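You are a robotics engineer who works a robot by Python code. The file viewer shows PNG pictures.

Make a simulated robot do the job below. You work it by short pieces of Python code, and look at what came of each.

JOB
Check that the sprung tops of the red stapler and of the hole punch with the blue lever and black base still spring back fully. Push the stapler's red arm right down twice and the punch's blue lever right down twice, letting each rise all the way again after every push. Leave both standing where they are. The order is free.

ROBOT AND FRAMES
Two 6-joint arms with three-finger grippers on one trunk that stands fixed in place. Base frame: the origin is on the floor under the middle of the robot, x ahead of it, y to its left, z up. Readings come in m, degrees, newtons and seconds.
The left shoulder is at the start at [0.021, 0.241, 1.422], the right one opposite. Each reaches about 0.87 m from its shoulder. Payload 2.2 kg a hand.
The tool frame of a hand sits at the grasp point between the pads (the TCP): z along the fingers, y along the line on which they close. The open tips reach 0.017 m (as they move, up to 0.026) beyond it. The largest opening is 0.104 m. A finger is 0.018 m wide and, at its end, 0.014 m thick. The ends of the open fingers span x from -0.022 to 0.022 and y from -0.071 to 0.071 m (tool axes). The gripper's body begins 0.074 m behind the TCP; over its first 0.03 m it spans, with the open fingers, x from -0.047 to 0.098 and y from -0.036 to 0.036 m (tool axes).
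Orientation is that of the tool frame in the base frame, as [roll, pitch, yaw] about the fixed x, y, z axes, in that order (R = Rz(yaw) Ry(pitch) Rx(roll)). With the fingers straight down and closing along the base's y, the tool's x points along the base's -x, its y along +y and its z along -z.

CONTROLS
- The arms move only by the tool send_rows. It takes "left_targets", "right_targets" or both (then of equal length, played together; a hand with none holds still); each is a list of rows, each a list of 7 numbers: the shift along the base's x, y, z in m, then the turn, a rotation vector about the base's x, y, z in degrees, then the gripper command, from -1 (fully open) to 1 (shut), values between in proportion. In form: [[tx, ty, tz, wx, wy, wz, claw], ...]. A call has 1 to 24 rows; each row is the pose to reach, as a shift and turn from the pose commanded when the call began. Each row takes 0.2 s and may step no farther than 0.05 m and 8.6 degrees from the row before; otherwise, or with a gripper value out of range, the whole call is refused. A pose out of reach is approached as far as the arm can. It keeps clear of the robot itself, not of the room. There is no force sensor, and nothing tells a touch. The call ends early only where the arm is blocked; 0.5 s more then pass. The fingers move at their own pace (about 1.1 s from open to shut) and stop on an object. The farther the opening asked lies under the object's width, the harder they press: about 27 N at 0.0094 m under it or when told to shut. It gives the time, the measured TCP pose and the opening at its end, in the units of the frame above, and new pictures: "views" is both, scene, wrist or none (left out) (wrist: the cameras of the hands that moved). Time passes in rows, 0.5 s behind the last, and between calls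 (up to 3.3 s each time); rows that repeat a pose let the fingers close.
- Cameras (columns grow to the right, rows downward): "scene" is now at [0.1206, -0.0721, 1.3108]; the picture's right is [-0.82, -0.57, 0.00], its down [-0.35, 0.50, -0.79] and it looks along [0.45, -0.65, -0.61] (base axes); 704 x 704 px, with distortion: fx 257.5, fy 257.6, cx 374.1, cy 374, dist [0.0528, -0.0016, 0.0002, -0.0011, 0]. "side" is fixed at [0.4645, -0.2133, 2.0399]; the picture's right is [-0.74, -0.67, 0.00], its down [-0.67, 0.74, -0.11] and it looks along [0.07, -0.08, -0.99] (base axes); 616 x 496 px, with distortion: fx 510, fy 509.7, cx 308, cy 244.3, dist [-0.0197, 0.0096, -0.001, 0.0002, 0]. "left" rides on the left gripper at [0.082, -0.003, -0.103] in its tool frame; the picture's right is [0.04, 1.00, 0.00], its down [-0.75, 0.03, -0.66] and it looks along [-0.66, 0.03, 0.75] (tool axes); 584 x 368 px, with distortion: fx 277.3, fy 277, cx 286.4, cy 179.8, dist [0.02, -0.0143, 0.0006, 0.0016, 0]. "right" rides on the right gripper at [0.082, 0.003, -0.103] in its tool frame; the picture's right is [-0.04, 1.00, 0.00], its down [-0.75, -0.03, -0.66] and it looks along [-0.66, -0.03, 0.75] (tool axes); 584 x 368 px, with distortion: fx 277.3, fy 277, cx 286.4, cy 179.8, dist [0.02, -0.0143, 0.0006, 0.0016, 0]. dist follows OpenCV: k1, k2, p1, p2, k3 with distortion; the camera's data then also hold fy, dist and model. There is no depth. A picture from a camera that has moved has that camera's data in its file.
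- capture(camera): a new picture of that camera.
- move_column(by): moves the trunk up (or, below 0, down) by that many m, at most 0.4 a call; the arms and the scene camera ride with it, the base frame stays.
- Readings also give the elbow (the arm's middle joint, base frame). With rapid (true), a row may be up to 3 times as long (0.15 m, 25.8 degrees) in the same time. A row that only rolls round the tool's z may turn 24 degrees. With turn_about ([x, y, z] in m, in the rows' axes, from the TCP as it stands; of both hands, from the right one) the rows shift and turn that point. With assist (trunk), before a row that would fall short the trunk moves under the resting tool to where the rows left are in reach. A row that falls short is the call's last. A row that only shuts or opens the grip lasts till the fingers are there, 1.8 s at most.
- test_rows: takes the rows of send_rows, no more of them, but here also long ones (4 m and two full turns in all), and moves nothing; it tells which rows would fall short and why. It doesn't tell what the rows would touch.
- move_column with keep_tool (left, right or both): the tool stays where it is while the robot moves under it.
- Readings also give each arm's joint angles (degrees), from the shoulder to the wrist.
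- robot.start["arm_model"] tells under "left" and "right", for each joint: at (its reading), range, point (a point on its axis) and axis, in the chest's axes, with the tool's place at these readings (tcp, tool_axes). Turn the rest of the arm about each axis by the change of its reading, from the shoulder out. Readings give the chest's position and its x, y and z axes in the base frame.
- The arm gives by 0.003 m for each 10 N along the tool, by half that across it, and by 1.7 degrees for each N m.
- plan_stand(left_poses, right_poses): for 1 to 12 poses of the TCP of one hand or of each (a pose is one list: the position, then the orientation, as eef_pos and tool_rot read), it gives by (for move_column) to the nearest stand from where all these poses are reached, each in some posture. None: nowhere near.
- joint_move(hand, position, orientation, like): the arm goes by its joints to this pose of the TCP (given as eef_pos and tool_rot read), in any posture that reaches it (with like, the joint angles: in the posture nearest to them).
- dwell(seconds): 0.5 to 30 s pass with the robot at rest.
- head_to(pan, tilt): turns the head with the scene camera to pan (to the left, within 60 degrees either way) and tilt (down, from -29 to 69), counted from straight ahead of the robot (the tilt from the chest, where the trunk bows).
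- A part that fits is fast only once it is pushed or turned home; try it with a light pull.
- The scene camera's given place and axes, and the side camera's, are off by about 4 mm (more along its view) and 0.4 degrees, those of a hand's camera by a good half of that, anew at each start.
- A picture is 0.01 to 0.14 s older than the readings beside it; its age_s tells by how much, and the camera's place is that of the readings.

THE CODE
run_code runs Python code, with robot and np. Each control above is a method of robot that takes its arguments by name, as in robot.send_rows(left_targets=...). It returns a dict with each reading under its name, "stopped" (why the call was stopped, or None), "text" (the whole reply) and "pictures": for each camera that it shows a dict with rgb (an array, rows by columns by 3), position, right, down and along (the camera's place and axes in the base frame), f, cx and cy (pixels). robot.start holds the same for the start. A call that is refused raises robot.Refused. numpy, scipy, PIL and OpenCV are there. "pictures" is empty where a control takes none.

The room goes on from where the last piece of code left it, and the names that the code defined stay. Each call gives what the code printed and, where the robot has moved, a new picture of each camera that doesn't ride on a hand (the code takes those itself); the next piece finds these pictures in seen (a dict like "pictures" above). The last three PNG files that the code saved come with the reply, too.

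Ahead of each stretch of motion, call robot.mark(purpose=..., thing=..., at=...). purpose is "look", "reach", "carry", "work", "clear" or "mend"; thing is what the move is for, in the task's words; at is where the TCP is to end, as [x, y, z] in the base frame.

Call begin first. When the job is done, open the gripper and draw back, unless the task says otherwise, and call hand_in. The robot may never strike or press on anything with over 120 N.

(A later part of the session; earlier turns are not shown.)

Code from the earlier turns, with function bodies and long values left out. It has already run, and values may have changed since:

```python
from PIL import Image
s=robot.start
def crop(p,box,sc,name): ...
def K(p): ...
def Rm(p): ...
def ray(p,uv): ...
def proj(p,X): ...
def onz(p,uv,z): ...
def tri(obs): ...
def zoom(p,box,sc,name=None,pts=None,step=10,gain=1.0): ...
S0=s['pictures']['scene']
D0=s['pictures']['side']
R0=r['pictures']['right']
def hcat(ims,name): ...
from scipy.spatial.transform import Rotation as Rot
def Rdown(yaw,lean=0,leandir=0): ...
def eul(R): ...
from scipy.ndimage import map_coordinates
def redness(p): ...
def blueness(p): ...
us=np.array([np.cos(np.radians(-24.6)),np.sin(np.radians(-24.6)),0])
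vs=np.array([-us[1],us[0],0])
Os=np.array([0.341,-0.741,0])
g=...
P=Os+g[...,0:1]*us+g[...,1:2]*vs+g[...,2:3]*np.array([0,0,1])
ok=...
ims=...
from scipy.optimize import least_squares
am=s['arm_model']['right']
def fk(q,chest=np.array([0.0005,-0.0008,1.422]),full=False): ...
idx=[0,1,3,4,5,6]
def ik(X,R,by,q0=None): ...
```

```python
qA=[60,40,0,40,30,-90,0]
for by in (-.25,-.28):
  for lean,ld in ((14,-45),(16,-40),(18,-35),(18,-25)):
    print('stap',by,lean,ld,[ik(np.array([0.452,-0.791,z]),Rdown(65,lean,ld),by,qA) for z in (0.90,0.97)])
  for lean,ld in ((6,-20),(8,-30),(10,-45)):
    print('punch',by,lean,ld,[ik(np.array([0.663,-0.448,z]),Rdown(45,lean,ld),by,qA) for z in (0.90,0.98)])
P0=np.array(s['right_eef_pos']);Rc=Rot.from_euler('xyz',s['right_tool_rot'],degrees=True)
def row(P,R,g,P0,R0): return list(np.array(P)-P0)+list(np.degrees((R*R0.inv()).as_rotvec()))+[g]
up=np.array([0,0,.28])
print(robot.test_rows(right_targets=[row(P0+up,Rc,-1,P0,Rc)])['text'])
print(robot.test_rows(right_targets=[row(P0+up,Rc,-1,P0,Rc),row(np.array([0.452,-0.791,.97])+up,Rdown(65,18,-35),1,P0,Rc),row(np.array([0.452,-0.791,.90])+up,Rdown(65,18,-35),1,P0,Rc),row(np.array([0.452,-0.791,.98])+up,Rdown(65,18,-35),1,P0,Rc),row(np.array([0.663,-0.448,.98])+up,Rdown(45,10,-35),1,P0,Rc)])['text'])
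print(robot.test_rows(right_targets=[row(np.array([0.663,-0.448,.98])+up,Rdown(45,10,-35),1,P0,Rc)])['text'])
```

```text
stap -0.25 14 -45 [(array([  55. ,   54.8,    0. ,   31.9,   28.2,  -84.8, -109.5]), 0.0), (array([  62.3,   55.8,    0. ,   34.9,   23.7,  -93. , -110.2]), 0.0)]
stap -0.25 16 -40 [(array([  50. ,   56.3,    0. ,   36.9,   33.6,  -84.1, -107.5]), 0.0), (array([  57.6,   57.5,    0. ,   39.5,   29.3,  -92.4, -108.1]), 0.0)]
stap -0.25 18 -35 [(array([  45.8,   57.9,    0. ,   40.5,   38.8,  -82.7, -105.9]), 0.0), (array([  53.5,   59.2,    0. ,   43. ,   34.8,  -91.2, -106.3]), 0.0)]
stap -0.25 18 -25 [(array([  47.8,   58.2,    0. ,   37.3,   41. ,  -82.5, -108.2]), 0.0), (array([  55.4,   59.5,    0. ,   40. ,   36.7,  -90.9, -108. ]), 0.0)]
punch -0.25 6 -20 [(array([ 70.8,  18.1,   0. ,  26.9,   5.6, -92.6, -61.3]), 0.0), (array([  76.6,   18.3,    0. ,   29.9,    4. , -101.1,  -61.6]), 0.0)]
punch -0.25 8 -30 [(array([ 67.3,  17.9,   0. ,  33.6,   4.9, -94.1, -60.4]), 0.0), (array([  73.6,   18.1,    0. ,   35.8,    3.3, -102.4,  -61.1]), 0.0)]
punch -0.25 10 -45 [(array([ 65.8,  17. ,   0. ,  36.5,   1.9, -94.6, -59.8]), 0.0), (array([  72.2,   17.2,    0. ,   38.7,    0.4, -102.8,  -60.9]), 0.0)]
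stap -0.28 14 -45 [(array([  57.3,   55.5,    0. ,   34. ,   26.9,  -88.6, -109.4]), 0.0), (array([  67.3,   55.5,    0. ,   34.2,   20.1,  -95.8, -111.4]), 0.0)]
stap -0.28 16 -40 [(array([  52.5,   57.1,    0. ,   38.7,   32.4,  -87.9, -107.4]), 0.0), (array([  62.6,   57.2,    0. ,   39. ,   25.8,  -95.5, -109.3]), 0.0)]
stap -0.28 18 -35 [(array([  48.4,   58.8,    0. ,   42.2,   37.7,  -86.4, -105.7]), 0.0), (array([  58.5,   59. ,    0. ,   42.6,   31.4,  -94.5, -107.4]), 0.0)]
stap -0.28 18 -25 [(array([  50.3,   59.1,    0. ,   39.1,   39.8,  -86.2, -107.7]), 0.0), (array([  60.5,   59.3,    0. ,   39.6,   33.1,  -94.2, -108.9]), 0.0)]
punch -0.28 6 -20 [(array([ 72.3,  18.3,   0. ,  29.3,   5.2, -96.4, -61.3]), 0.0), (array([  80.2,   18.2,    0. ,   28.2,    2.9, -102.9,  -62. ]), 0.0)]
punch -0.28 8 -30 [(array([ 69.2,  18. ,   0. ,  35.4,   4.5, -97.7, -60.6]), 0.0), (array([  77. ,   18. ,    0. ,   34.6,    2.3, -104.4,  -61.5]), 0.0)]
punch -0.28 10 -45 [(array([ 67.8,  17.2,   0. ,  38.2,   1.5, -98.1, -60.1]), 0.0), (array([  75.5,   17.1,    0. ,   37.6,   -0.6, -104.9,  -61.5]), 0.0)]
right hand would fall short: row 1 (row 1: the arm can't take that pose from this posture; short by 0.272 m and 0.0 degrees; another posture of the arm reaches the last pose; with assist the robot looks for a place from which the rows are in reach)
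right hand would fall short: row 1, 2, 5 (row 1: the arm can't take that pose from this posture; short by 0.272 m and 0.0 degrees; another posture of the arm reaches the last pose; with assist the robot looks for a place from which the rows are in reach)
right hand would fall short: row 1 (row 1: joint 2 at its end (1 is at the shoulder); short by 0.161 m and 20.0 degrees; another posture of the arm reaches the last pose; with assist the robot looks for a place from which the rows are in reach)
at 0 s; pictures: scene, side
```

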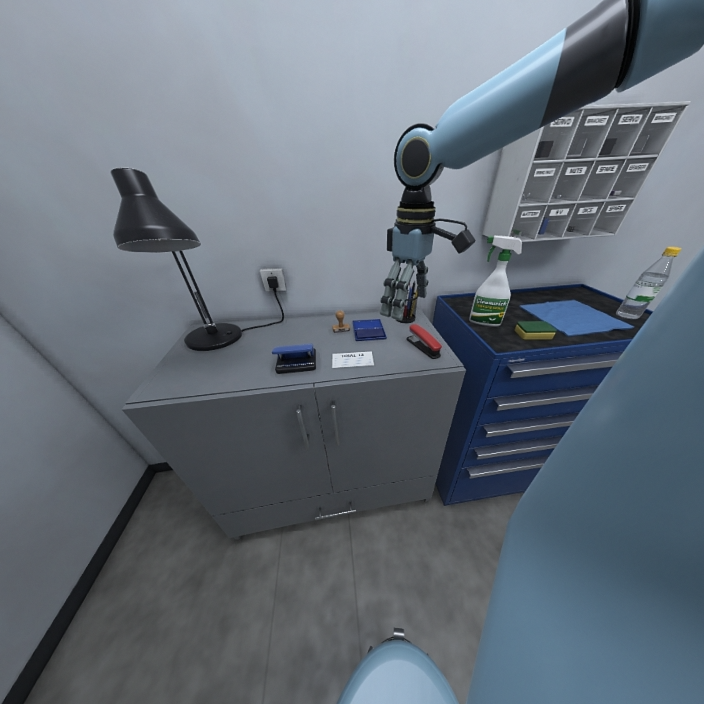

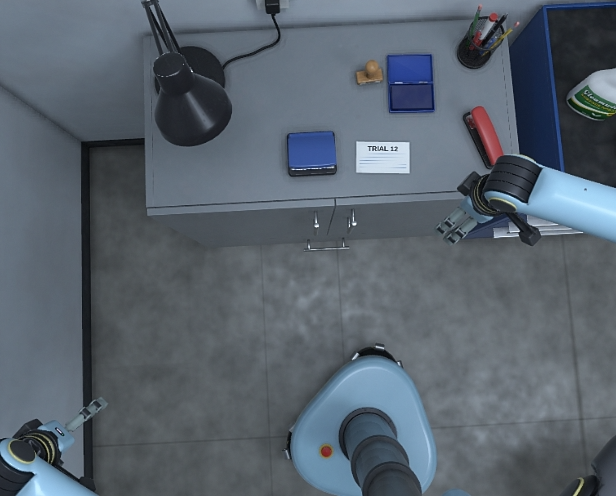

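```python
by=-0.23
Rs=Rdown(65.4,18,-26)
for z in (0.885,0.90,0.95,0.985):
    print(z,ik(np.array([0.452,-0.792,z]),Rs,by,qA),ik(np.array([0.46,-0.80,z]),Rs,by,qA))
for z in (0.89,0.98): print(z,ik(np.array([0.663,-0.448,z]),Rdown(45.3,8,-44.7),by,qA))
T1=np.array([0.445,-0.788,0.985-by])
q1,_=ik(T1,Rs,0,qA);print(q1)
q0=np.array(s['right_joint angles'])
for a in np.linspace(0,1,9):
    X,A,pts=fk(q0+(q1-q0)*a,full=True);print(round(a,2),X,'elbow',pts[3],'z',A[:,2])
print('spray base',tri([(S0,(487,318)),(D0,(588,98))]))
for z in (1.05,1.1,1.15): print('spray top',onz(S0,(505,243),z))
Rz=Rs.as_matrix()
print('cam',np.array([0.452,-0.792,0.9])+Rz@np.array([0.082,0,-0.103]))
for uv in [(480,6.5),(493,17),(506,14),(516.5,24),(478,34)]: print(uv,onz(D0,uv,1.0))
print(robot.test_rows(right_targets=[row([0.452,-0.792,0.885-by],Rs,1,P0,Rc)])['text'])
print(robot.test_rows(right_targets=[row([0.663,-0.448,0.885-by],Rdown(45.3,8,-44.7),1,P0,Rc)])['text'])
```

```text
0.885 (array([  46.8,   56.6,    0. ,   33.2,   40.8,  -77.7, -110.3]), 0.0) (array([  59. ,   54.3,    0. ,   19.2,   32.3,  -73.5, -116.6]), 0.0)
0.9 (array([  47. ,   57.3,    0. ,   35.1,   40.8,  -79.8, -109.5]), 0.0) (array([  57.5,   55. ,    0. ,   23.3,   33.2,  -76.4, -115. ]), 0.0)
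0.95 (array([  50.5,   59. ,    0. ,   39. ,   39.3,  -86.1, -108.2]), 0.0) (array([  59.2,   56.7,    0. ,   29.6,   32.4,  -83.5, -112.8]), 0.0)
0.985 (array([  54.9,   59.4,    0. ,   39.8,   36.7,  -90.2, -108.4]), 0.0) (array([  63.2,   57.1,    0. ,   30.8,   29.7,  -87.6, -112.8]), 0.0)
0.89 (array([ 67.8,  16.9,   0. ,  27.4,   2.4, -89.1, -60.5]), 0.0)
0.98 (array([  72.8,   17.3,    0. ,   33.9,    1.3, -100.3,  -61.3]), 0.0)
[  50.    61.2    0.    44.5   41.1  -91.1 -105.8]
0.0 [ 0.353  -0.5336  1.1129] elbow [ 0.0619 -0.583   1.4457] z [ 0.0037 -0.0012 -1.    ]
0.12 [ 0.3906 -0.5945  1.1471] elbow [ 0.0521 -0.5848  1.4264] z [ 0.1327 -0.0857 -0.9875]
0.25 [ 0.4126 -0.6519  1.1795] elbow [ 0.0494 -0.5846  1.4052] z [ 0.2239 -0.1612 -0.9612]
0.38 [ 0.4223 -0.7028  1.2052] elbow [ 0.0541 -0.5825  1.384 ] z [ 0.2794 -0.2201 -0.9346]
0.5 [ 0.4244 -0.7444  1.2215] elbow [ 0.066  -0.5783  1.3647] z [ 0.306  -0.2564 -0.9169]
0.62 [ 0.424  -0.7747  1.228 ] elbow [ 0.0845 -0.5722  1.3491] z [ 0.3123 -0.2659 -0.912 ]
0.75 [ 0.4255 -0.7922  1.2265] elbow [ 0.1083 -0.5642  1.3389] z [ 0.3064 -0.2472 -0.9193]
0.88 [ 0.4321 -0.7964  1.2206] elbow [ 0.1362 -0.5543  1.3354] z [ 0.2939 -0.2018 -0.9343]
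1.0 [ 0.445  -0.7876  1.2147] elbow [ 0.1662 -0.5426  1.3395] z [ 0.2772 -0.1342 -0.9514]
spray base (array([ 0.2823, -0.9989,  0.8995]), [array([-2.3,  0.4]), array([3.4, 0.7])])
spray top [ 0.3747 -1.4757  1.05  ]
spray top [ 0.326  -1.2066  1.1   ]
spray top [ 0.2773 -0.9375  1.15  ]
cam [ 0.3892 -0.8526  0.9986]
(480, 6.5) [ 0.6078 -0.93    1.    ]
(493, 17) [ 0.5714 -0.9303  1.    ]
(506, 14) [ 0.5549 -0.9546  1.    ]
(516.5, 24) [ 0.5235 -0.9522  1.    ]
(478, 34) [ 0.5707 -0.8786  1.    ]
right hand would fall short: row 1 (row 1: joint 1, 4 at its end (1 is at the shoulder); short by 0.023 m and 6.0 degrees; another posture of the arm reaches the last pose; with assist the robot looks for a place from which the rows are in reach)
right hand would fall short: row 1 (row 1: joint 2 at its end (1 is at the shoulder); short by 0.157 m and 22.0 degrees; another posture of the arm reaches the last pose; with assist the robot looks for a place from which the rows are in reach)
at 0 s; pictures: scene, side
```

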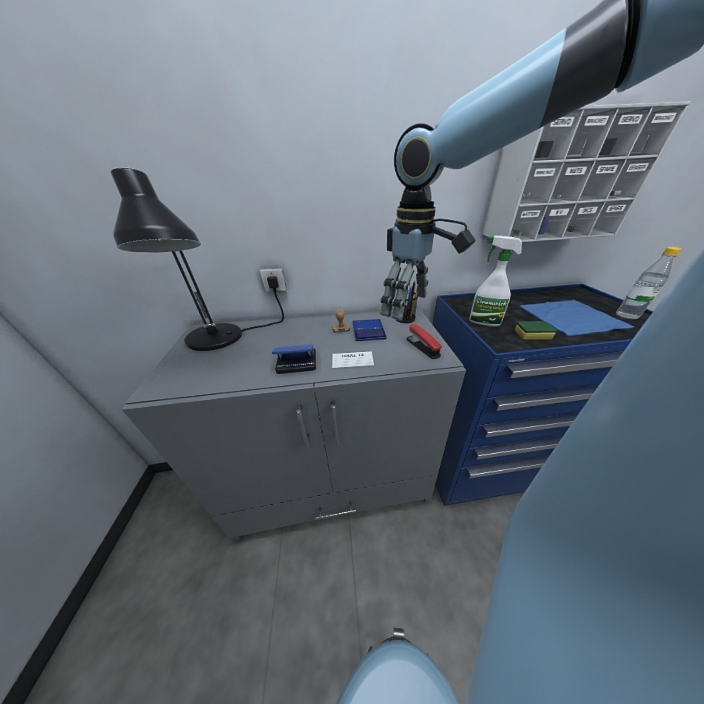

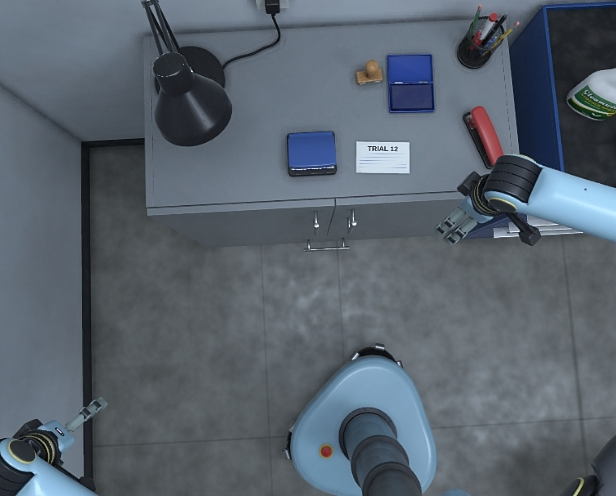

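```python
by=-0.235
Rs=Rdown(65.4,18,-25)
H1=np.array([0.443,-0.787,0.99])
T1=H1-np.array([0,0,by]); q1,_=ik(T1,Rs,0,qA)
robot.mark(purpose='reach',thing="red stapler's arm",at=H1.tolist())
o=robot.joint_move(hand='right',position=T1.tolist(),orientation=eul(Rs),like=q1.tolist())
print(o['text'])
R1=robot.capture(camera='right')['pictures']['right']
zoom(R1,(0,0,584,368),2,'c.png',step=50,gain=1.4)
```

```text
t: 3.5
left_eef_pos: [0.6152, 0.2415, 1.1106]
left_tool_rot: [-180.0, 0.1, 180.0]
left_gripper_width: 0.1041
left_joint angles: [52.0, 0.0, 0.0, 60.2, -0.1, -112.0, 0.0]
left_elbow: [0.3095, 0.2403, 1.2324]
right_eef_pos: [0.4424, -0.7884, 1.2247]
right_tool_rot: [-162.1, 0.1, -114.8]
right_gripper_width: 0.1041
right_joint angles: [50.7, 62.0, 0.0, 45.5, 41.6, -92.6, -105.4]
right_elbow: [0.1638, -0.5438, 1.3418]
trunk travel left (down, up): [-0.614, 0.128]
chest position: [0.0022, 0.0002, 1.4198]
chest axes: [[1.0, 0.0, -0.0039], [0.0, 1.0, 0.0003], [0.0039, -0.0003, 1.0]]
head pan, tilt: [-55.3, 37.7]
at 3 s; pictures: scene, side, c.png
```

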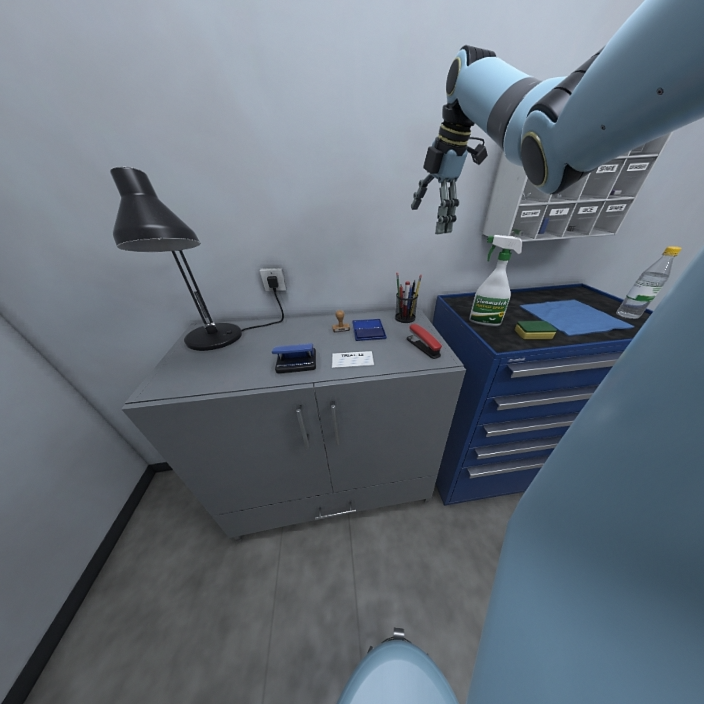

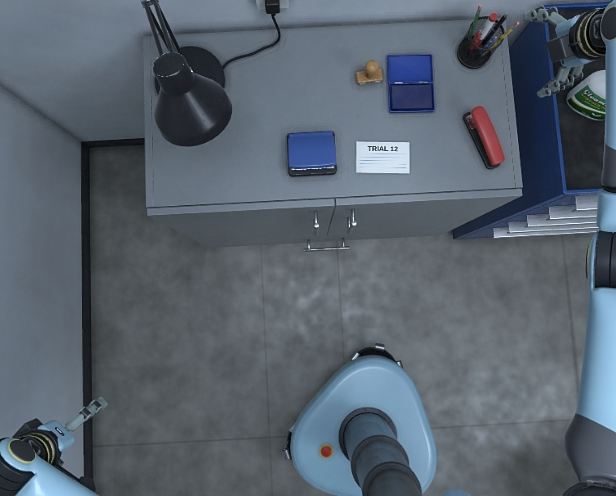

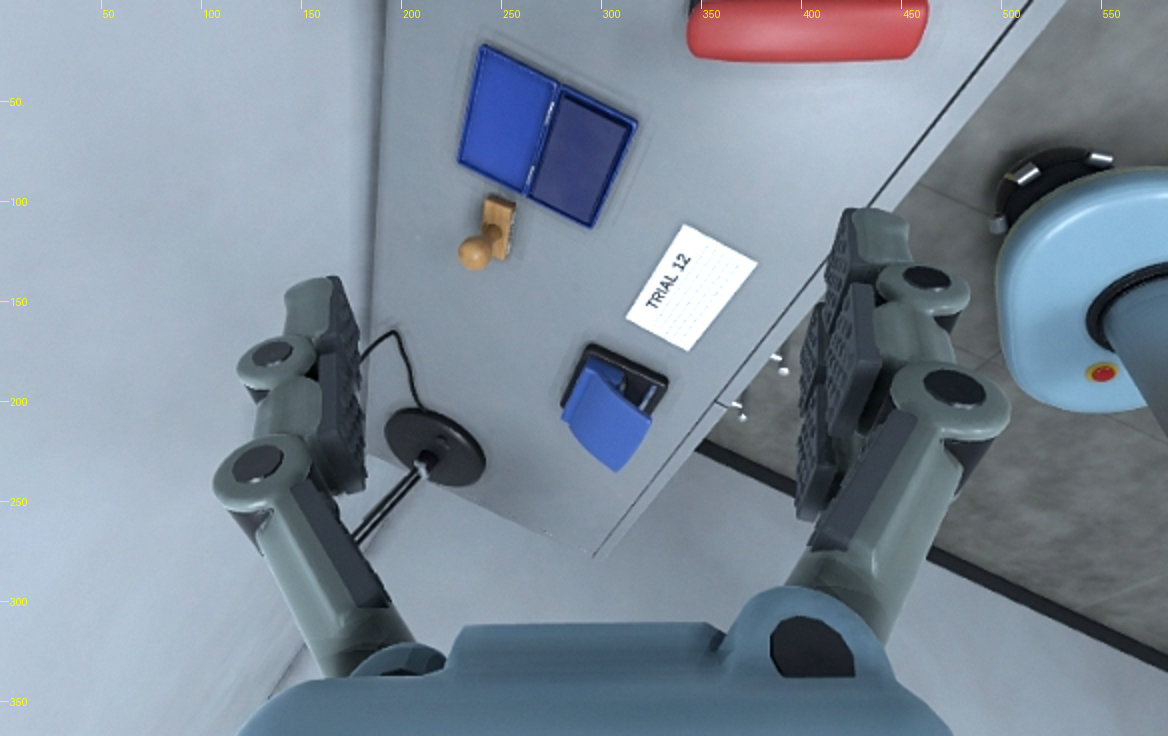

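```python
S1=seen['scene'];D1=seen['side']
o=robot.move_column(by=-0.235)
print(o['text'])
R2=robot.capture(camera='right')['pictures']['right']
S2=robot.capture(camera='scene')['pictures']['scene']
zoom(R2,(0,0,584,368),2,'c.png',step=50,gain=1.2)
zoom(S2,(340,130,540,310),5,'b.png',step=20,gain=1.2)
```

```text
t: 7.0
left_eef_pos: [0.6144, 0.2409, 0.8755]
left_tool_rot: [-180.0, 0.1, 180.0]
left_gripper_width: 0.1041
left_joint angles: [52.2, 0.0, 0.0, 66.4, 0.0, -114.8, -0.1]
left_elbow: [0.3166, 0.2396, 0.9826]
right_eef_pos: [0.4421, -0.7866, 0.9897]
right_tool_rot: [-162.1, 0.0, -114.8]
right_gripper_width: 0.1041
right_joint angles: [47.0, 65.7, 0.0, 50.5, 48.8, -92.3, -102.4]
right_elbow: [0.1584, -0.5546, 1.1067]
trunk travel left (down, up): [-0.379, 0.363]
chest position: [0.0178, -0.0, 1.1885]
chest axes: [[0.9979, 0.0, -0.0654], [0.0, 1.0, 0.0002], [0.0654, -0.0002, 0.9979]]
head pan, tilt: [-55.3, 37.7]
at 7 s; pictures: scene, side, c.png, b.png
```

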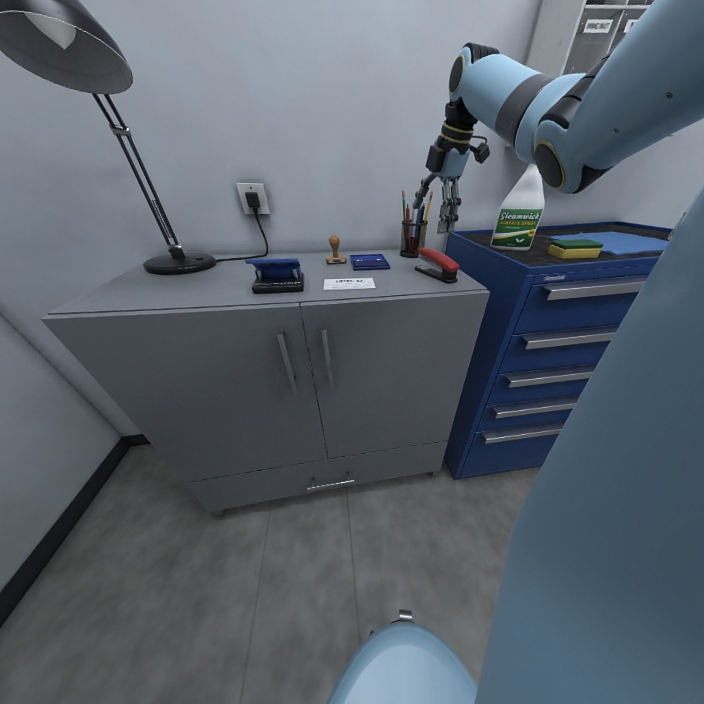

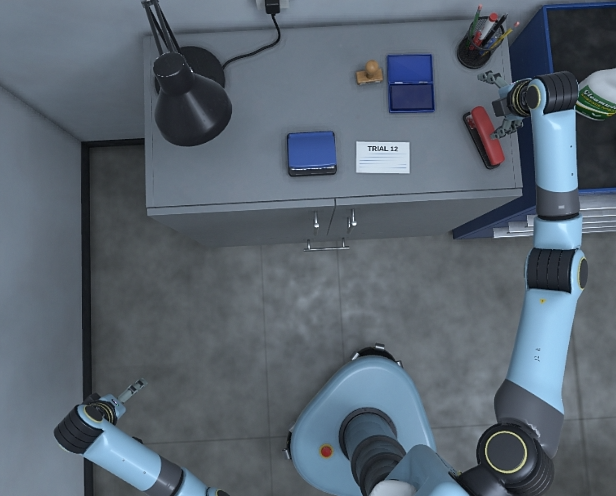

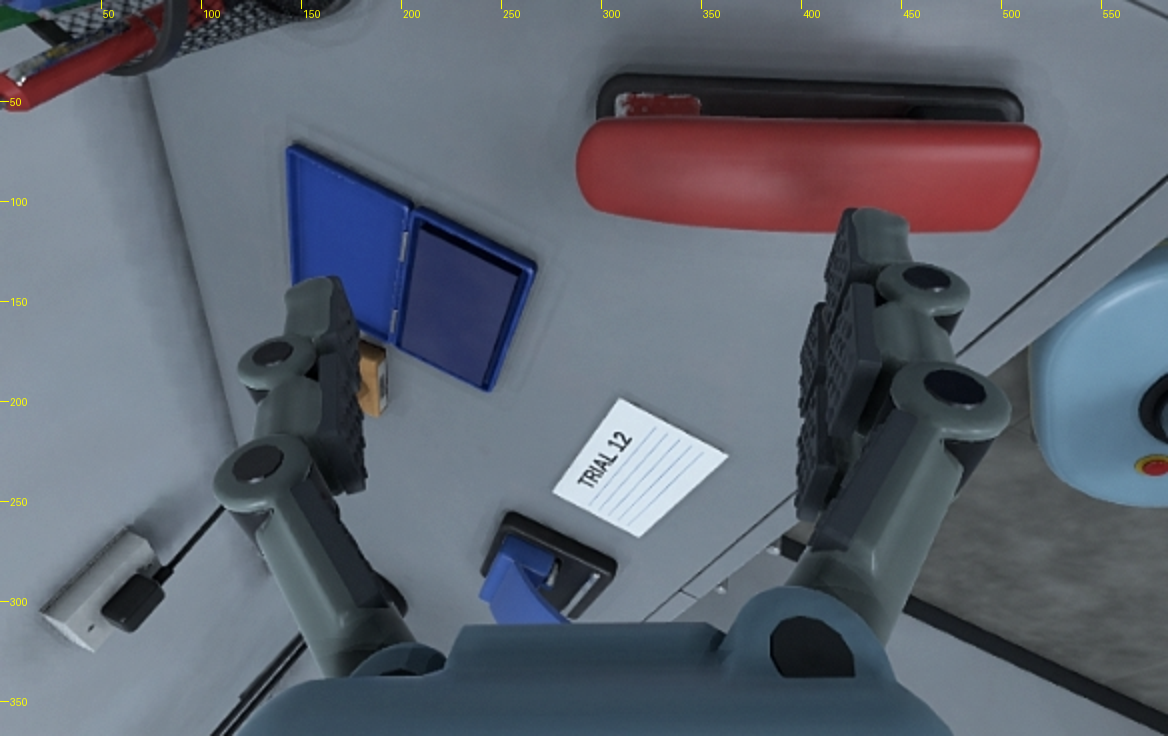

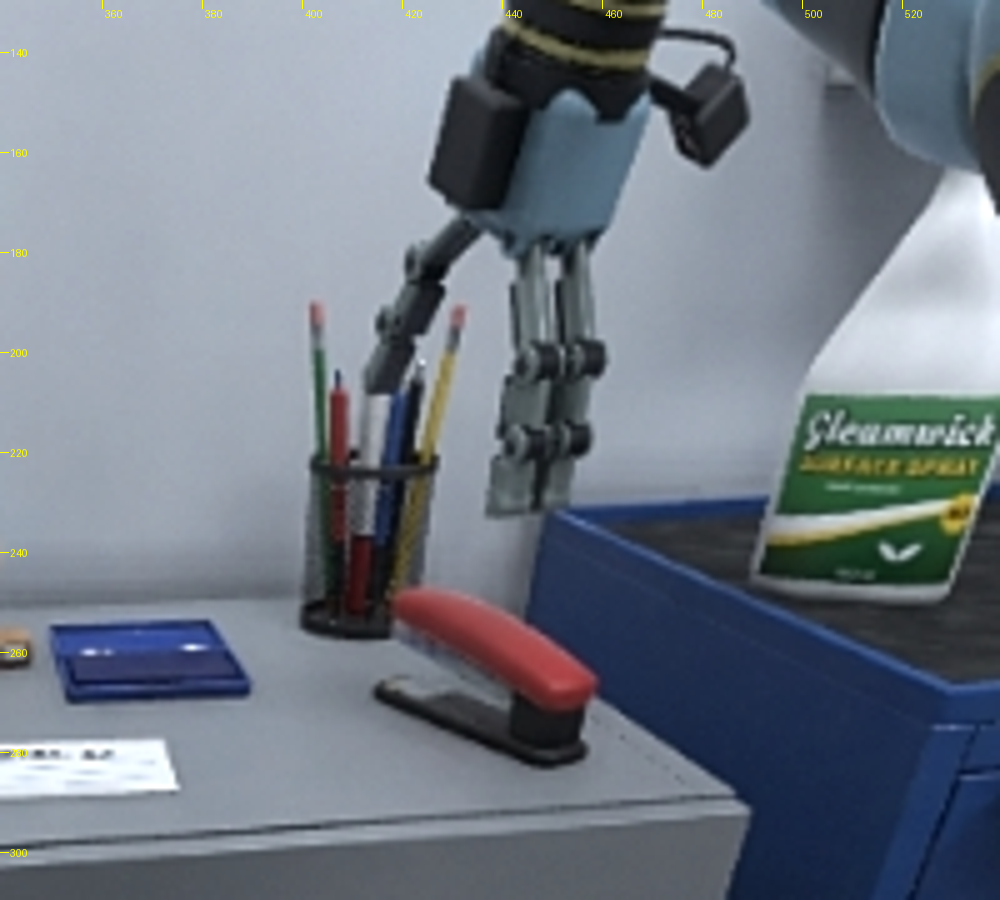

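```python
print('card',tri([(R0,(275,198)),(R2,(276.3,245.8)),(R1,(312.5,158.3))]))
print('card',tri([(R0,(218,156.5)),(R2,(309.5,198.7)),(R1,(341.5,112))]))
print('card',tri([(R0,(249.5,128.7)),(R2,(364,227.3)),(R1,(378.5,131))]))
print('card',tri([(R0,(305,176)),(R2,(319.5,268)),(R1,(343.7,175))]))
def carve(views):
    ok=np.ones(g.shape[:3],bool)
    for p,th,extra in views:
        uv=proj(p,P.reshape(-1,3)); v=map_coordinates(redness(p),[uv[:,1],uv[:,0]],order=1,cval=99)
        m=v>th
        if extra is not None: m|=extra(uv)
        ok&=m.reshape(ok.shape)
    return ok
ok=carve([(S0,25,None),(D1,30,None),(R0,20,None),(R1,20,None),(S2,22,None),(R2,20,lambda uv:(uv[:,0]>415)&(uv[:,0]<460)&(uv[:,1]>100)&(uv[:,1]<117))])
for i in range(0,g.shape[0],3):
    if ok[i].any():
        q=g[i][ok[i]]; print(round(g[i,0,0,0],3),'v',q[:,1].min().round(3),q[:,1].max().round(3),'z',q[:,2].min().round(3),q[:,2].max().round(3), 'mean',q[:,1:].mean(0))
ims=[Image.fromarray((ok[i].T[::-1]*255).astype(np.uint8)).resize((240,320),Image.NEAREST).convert('RGB') for i in (20,40,60,70,75)]
hcat(ims,'a.png')
def st(X): X=np.array(X); return np.array([(X-Os)@us,(X-Os)@vs,X[2]]).round(4)
print('base far edge',[st(onz(R2,uv,.854)) for uv in [(315,36),(400,40),(495,44)]])
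print('base near edge',[st(onz(R0,uv,.854)) for uv in [(123.5,40),(122.5,80),(121,120)]])
print('ends',st(onz(R2,(297.5,55),.858)),st(onz(R2,(511,56),.858)))
print('tcp',st(o['right_eef_pos']))
zoom(S2,(405,235,470,292),14,'b.png',gain=1.5)
```

```text
card (array([ 0.6264, -0.5649,  0.8527]), [array([-0.1, -1. ]), array([-1. ,  0.5]), array([-0. ,  0.2])])
card (array([ 0.5301, -0.6494,  0.853 ]), [array([ 0.2, -0.5]), array([-0.9,  0.9]), array([ 0.1, -0.6])])
card (array([ 0.4798, -0.5927,  0.8536]), [array([-0.1, -1.3]), array([-1. ,  0.9]), array([-0.2, -0.2])])
card (array([ 0.5749, -0.5099,  0.8547]), [array([ 0.2, -0.9]), array([-1. ,  0.9]), array([ 0. , -0.4])])
0.004 v -0.01 0.014 z 0.879 0.901 mean [0.0016 0.8884]
0.01 v -0.018 0.016 z 0.874 0.903 mean [-0.0005  0.8862]
0.016 v -0.018 0.016 z 0.872 0.905 mean [-0.0011  0.8862]
0.022 v -0.019 0.017 z 0.87 0.906 mean [-0.0013  0.8867]
0.028 v -0.019 0.017 z 0.869 0.907 mean [-0.0016  0.8876]
0.034 v -0.019 0.017 z 0.868 0.908 mean [-0.0016  0.8886]
0.04 v -0.019 0.017 z 0.869 0.91 mean [-0.0017  0.8898]
0.046 v -0.019 0.017 z 0.87 0.911 mean [-0.0018  0.891 ]
0.052 v -0.019 0.017 z 0.871 0.912 mean [-0.0021  0.892 ]
0.058 v -0.02 0.017 z 0.872 0.912 mean [-0.0022  0.893 ]
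0.064 v -0.02 0.017 z 0.874 0.913 mean [-0.0023  0.894 ]
0.07 v -0.02 0.017 z 0.874 0.914 mean [-0.0024  0.8949]
0.076 v -0.02 0.017 z 0.875 0.914 mean [-0.0023  0.8957]
0.082 v -0.02 0.017 z 0.877 0.914 mean [-0.0025  0.8964]
0.088 v -0.02 0.017 z 0.878 0.914 mean [-0.0026  0.8969]
0.094 v -0.02 0.016 z 0.879 0.914 mean [-0.0026  0.8975]
0.1 v -0.023 0.016 z 0.877 0.914 mean [-0.0042  0.8967]
0.106 v -0.023 0.016 z 0.877 0.913 mean [-0.0045  0.8966]
0.112 v -0.024 0.016 z 0.877 0.913 mean [-0.0049  0.8966]
0.118 v -0.023 0.015 z 0.879 0.912 mean [-0.005   0.8968]
0.124 v -0.021 0.015 z 0.879 0.911 mean [-0.0036  0.8976]
0.13 v -0.018 0.014 z 0.883 0.91 mean [-0.0033  0.8983]
0.136 v -0.011 0.011 z 0.885 0.908 mean [-0.0025  0.8976]
base far edge [array([ 0.1302, -0.0223,  0.854 ]), array([ 0.0669, -0.0216,  0.854 ]), array([ 0.0066, -0.0212,  0.854 ])]
base near edge [array([0.0072, 0.0186, 0.854 ]), array([0.0592, 0.0184, 0.854 ]), array([0.1226, 0.0175, 0.854 ])]
ends [ 0.1436 -0.0087  0.858 ] [-0.0042 -0.0152  0.858 ]
tcp [0.1109 0.0006 0.9897]
at 7 s; pictures: a.png, b.png
```

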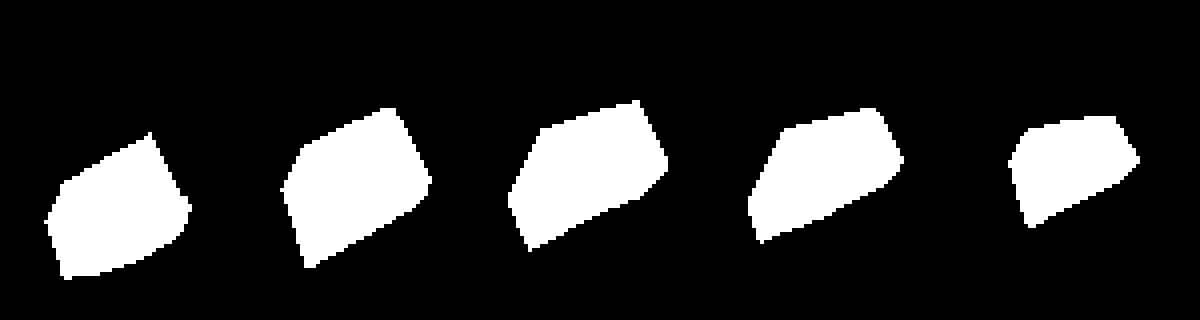

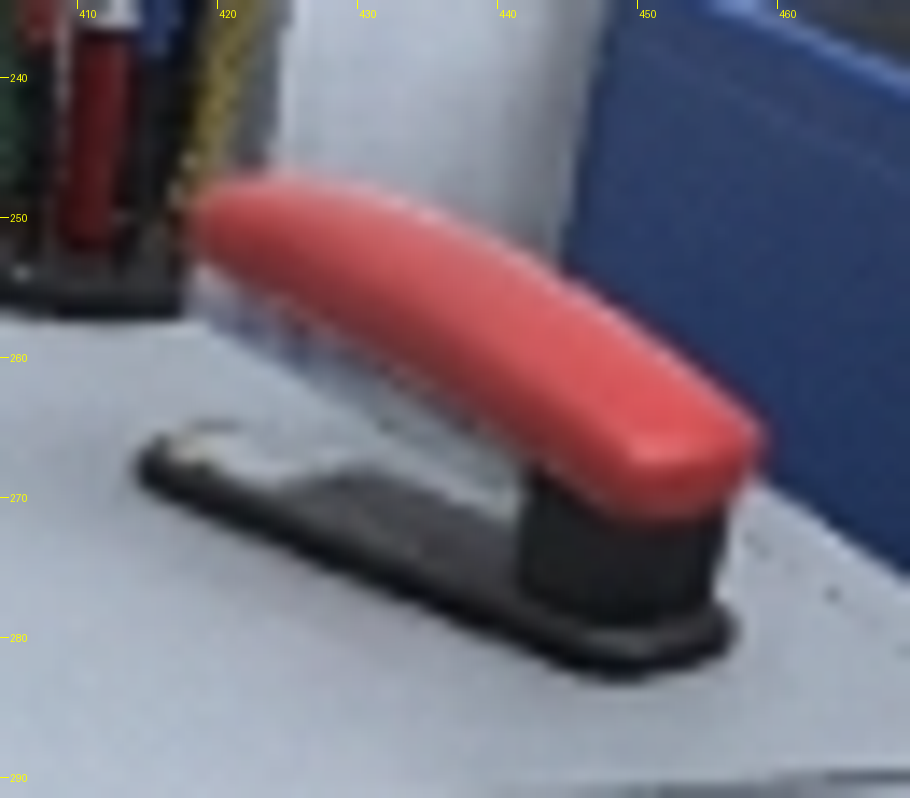

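```python
def sw(u,v,z): return Os+u*us+v*vs+np.array([0,0,z])
cmdP=np.array(o['right_eef_pos']); cmdR=Rot.from_euler('xyz',o['right_tool_rot'],degrees=True)
def go(poses,views='both'):
    global cmdP,cmdR
    rows=[row(Pp,Rr,gg,cmdP,cmdR) for Pp,Rr,gg in poses]
    out=robot.send_rows(right_targets=[[float(x) for x in r_] for r_ in rows],views=views)
    cmdP=np.array(poses[-1][0]);cmdR=poses[-1][1]
    m=np.array(out['right_eef_pos'])
    print('t',out['t'],'stopped',out['stopped'],'cmd',cmdP,'meas',m,'diff',m-cmdP,'rot',out['right_tool_rot'],'w',out['right_gripper_width'])
    return out
A=sw(0.113,-0.002,0.947)
robot.mark(purpose='reach',thing="red stapler's arm",at=A.tolist())
p0=cmdP.copy()
o=go([(p0+(A-p0)*a,cmdR,1) for a in (0.08,0.2,0.36,0.54,0.72,0.88,1.0)])
print(o['text'])
R3=o['pictures']['right'];S3=o['pictures']['scene']
zoom(R3,(0,0,584,368),2,'c.png',step=50,gain=1.2)
zoom(S3,(395,200,475,292),10,'b.png',gain=1.5)
```

```text
t 8.6 stopped None cmd [ 0.4429 -0.7899  0.947 ] meas [ 0.4447 -0.7903  0.9478] diff [ 0.0018 -0.0004  0.0008] rot [-162.2, 0.0, -114.8] w 0.0
t: 8.6
left_eef_pos: [0.6132, 0.2418, 0.8761]
left_tool_rot: [-180.0, 0.1, 180.0]
left_gripper_width: 0.1041
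left_joint angles: [52.2, 0.0, 0.0, 66.4, 0.0, -114.8, -0.1]
left_elbow: [0.3166, 0.2396, 0.9826]
right_eef_pos: [0.4447, -0.7903, 0.9478]
right_tool_rot: [-162.2, 0.0, -114.8]
right_gripper_width: 0.0
right_joint angles: [43.2, 64.4, 0.0, 47.8, 50.1, -86.9, -103.5]
right_elbow: [0.1555, -0.5501, 1.0943]
right joints allow a turn about the tool's z of: [270.0, -70.0]
trunk travel left (down, up): [-0.379, 0.363]
chest position: [0.018, -0.0001, 1.1884]
chest axes: [[0.9978, 0.0, -0.0656], [0.0, 1.0, 0.0003], [0.0656, -0.0003, 0.9978]]
head pan, tilt: [-55.3, 37.7]
at 9 s; pictures: scene, side, c.png, b.png
```

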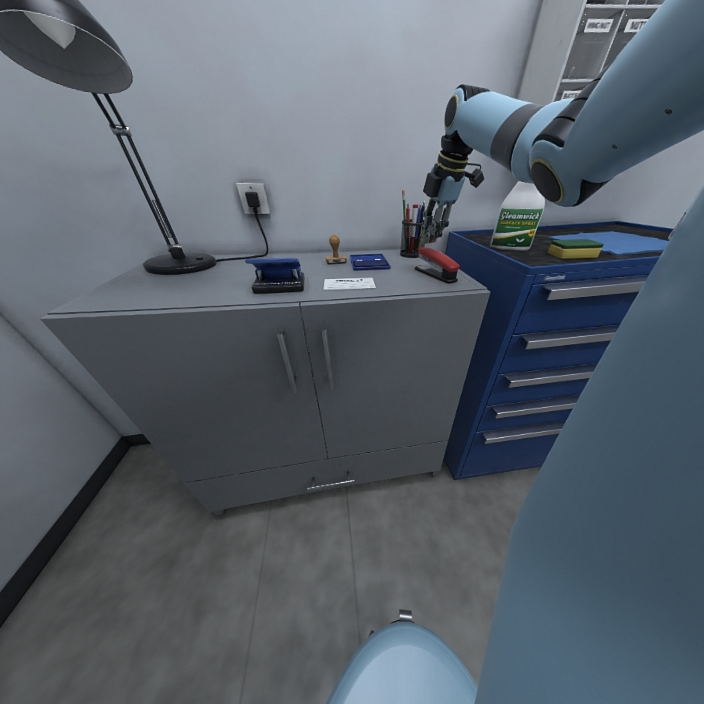

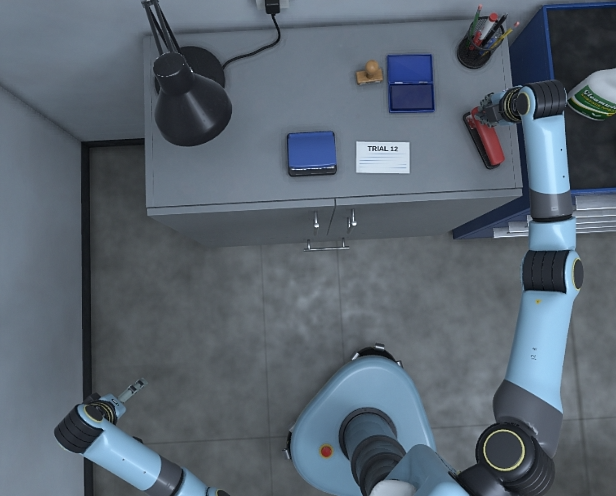

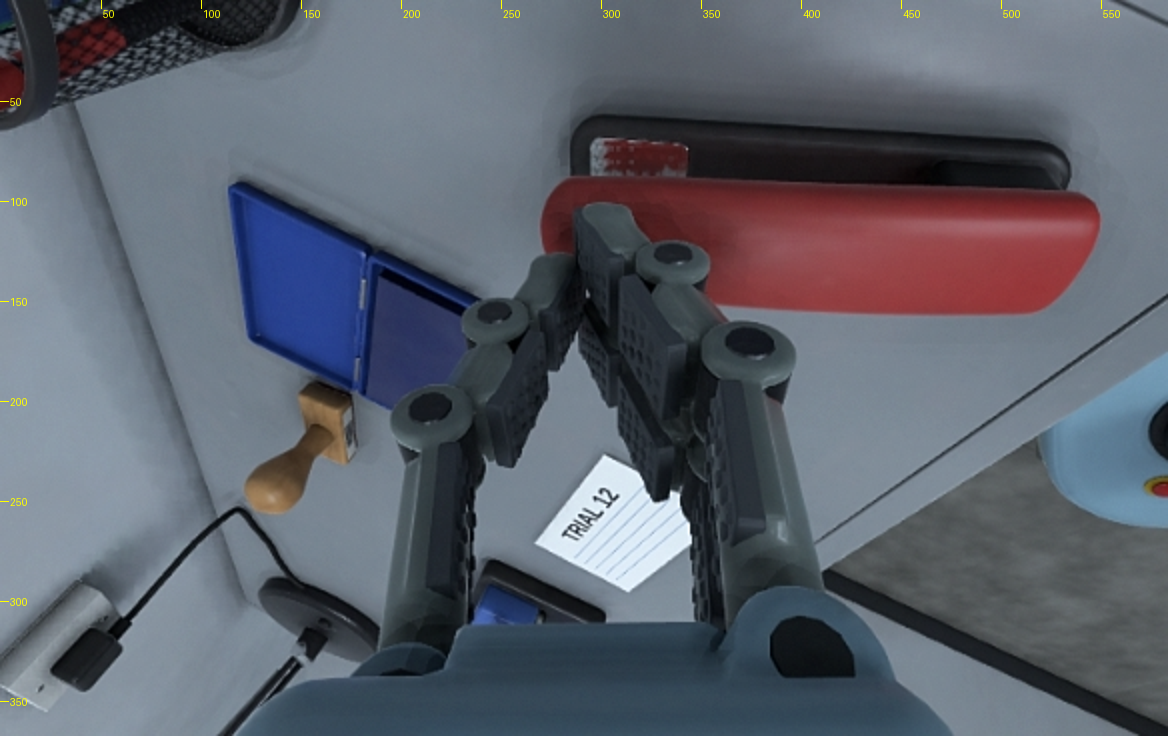

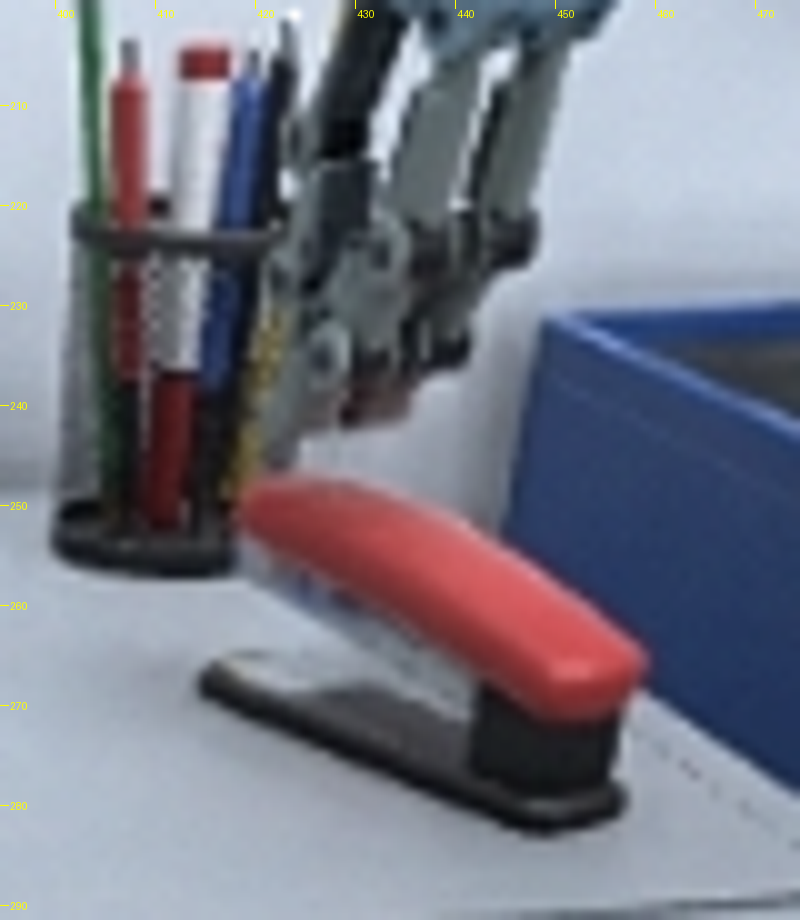

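```python
base_off=np.array(o['right_eef_pos'])-cmdP
B=sw(0.112,-0.002,0.908)
robot.mark(purpose='work',thing="red stapler's arm",at=B.tolist())
p0=cmdP.copy()
o=go([(p0+(B-p0)*a,cmdR,1) for a in (0.25,0.48,0.68,0.86,1.0)])
print(o['right_joint angles'],o['chest position'])
R4=o['pictures']['right'];S4=o['pictures']['scene']
zoom(R4,(0,0,584,368),2,'c.png',step=50,gain=1.2)
zoom(S4,(395,200,475,292),10,'b.png',gain=1.5)
```

```text
t 10.1 stopped None cmd [ 0.442  -0.7894  0.908 ] meas [ 0.4432 -0.7891  0.9186] diff [0.0012 0.0003 0.0106] rot [-161.6, -0.2, -114.9] w 0.0
[38.9, 63.8, 0.0, 47.2, 52.2, -82.3, -103.4] [0.0165, 0.0008, 1.1888]
at 10 s; pictures: scene, side, c.png, b.png
```

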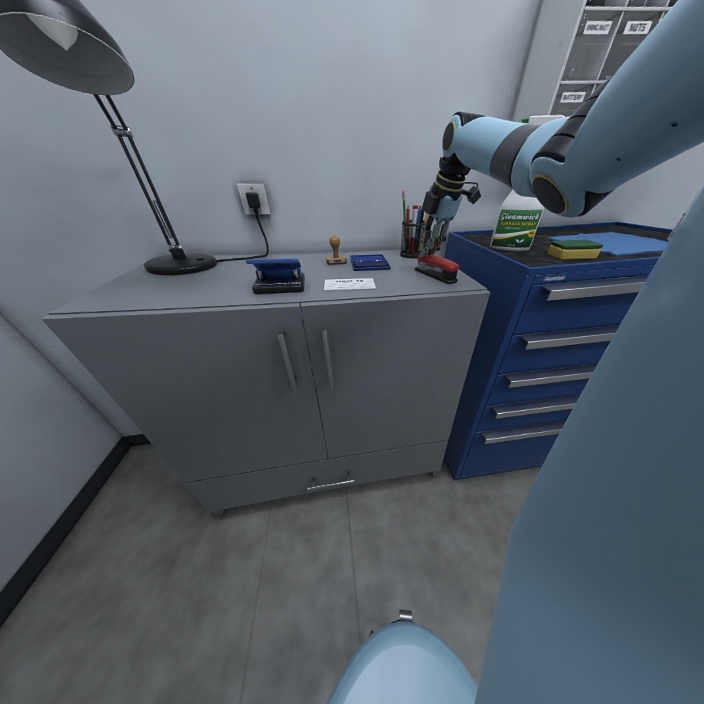

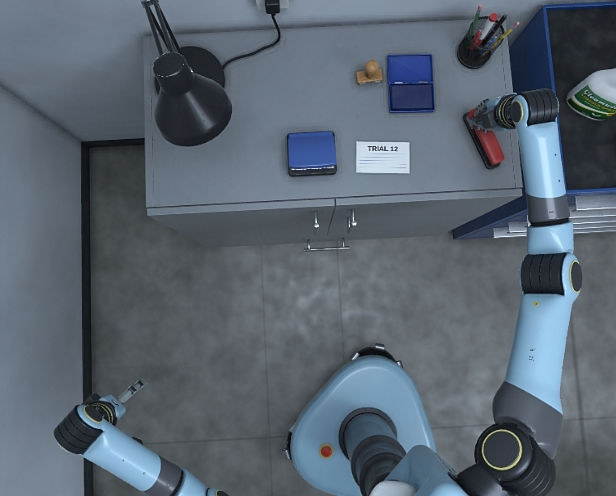

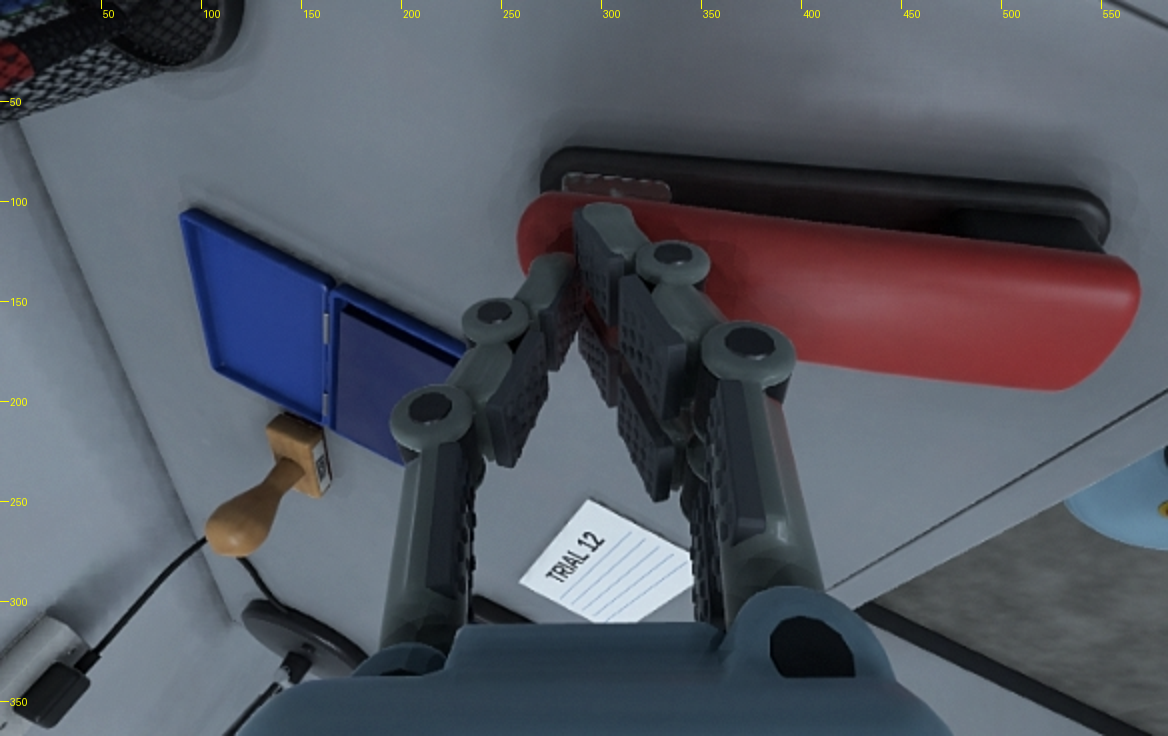

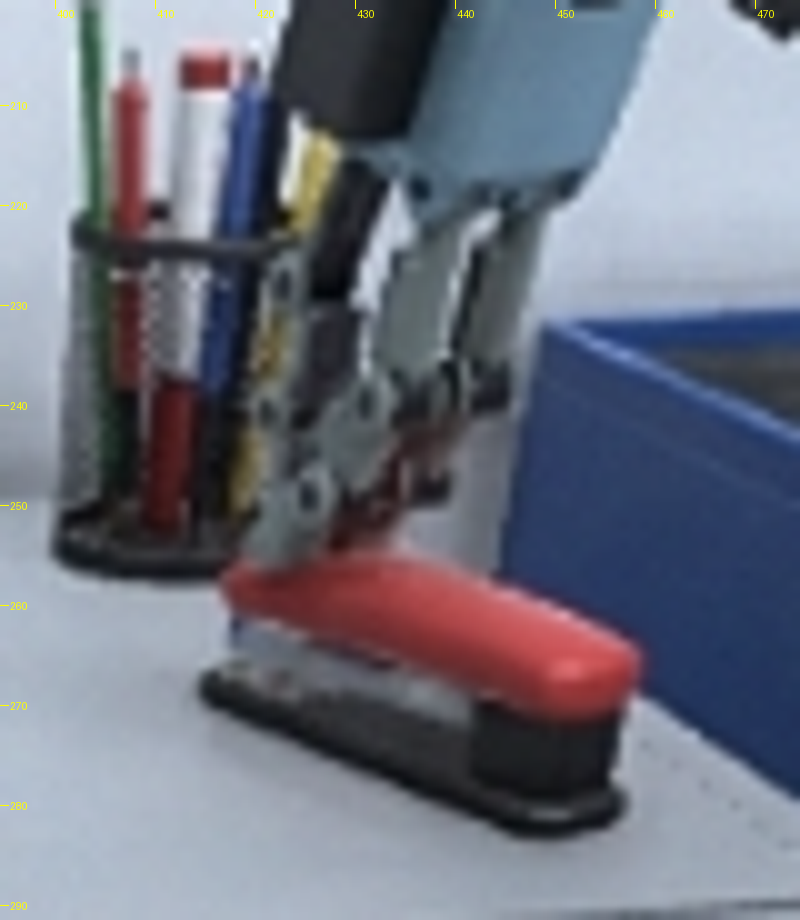

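```python
B2=sw(0.112,-0.002,0.903)
robot.mark(purpose='work',thing="red stapler's arm",at=B2.tolist())
o=go([(B2,cmdR,1)])
print(o['right_joint angles'],o['chest position'])
R5=o['pictures']['right'];S5=o['pictures']['scene']
hcat([zoom(p,(240,60,380,150),4.5,gain=1.5,step=20) for p in (R4,R5)],'c.png')
hcat([zoom(p,(405,240,465,288),11,gain=1.6) for p in (S4,S5)],'b.png')
```

```text
t 10.6 stopped None cmd [ 0.442  -0.7894  0.903 ] meas [ 0.443  -0.789   0.9183] diff [0.001  0.0004 0.0153] rot [-161.3, -0.3, -114.8] w 0.0
[38.7, 63.8, 0.0, 47.1, 52.5, -81.8, -103.5] [0.0172, 0.0013, 1.1892]
at 11 s; pictures: scene, side, c.png, b.png
```

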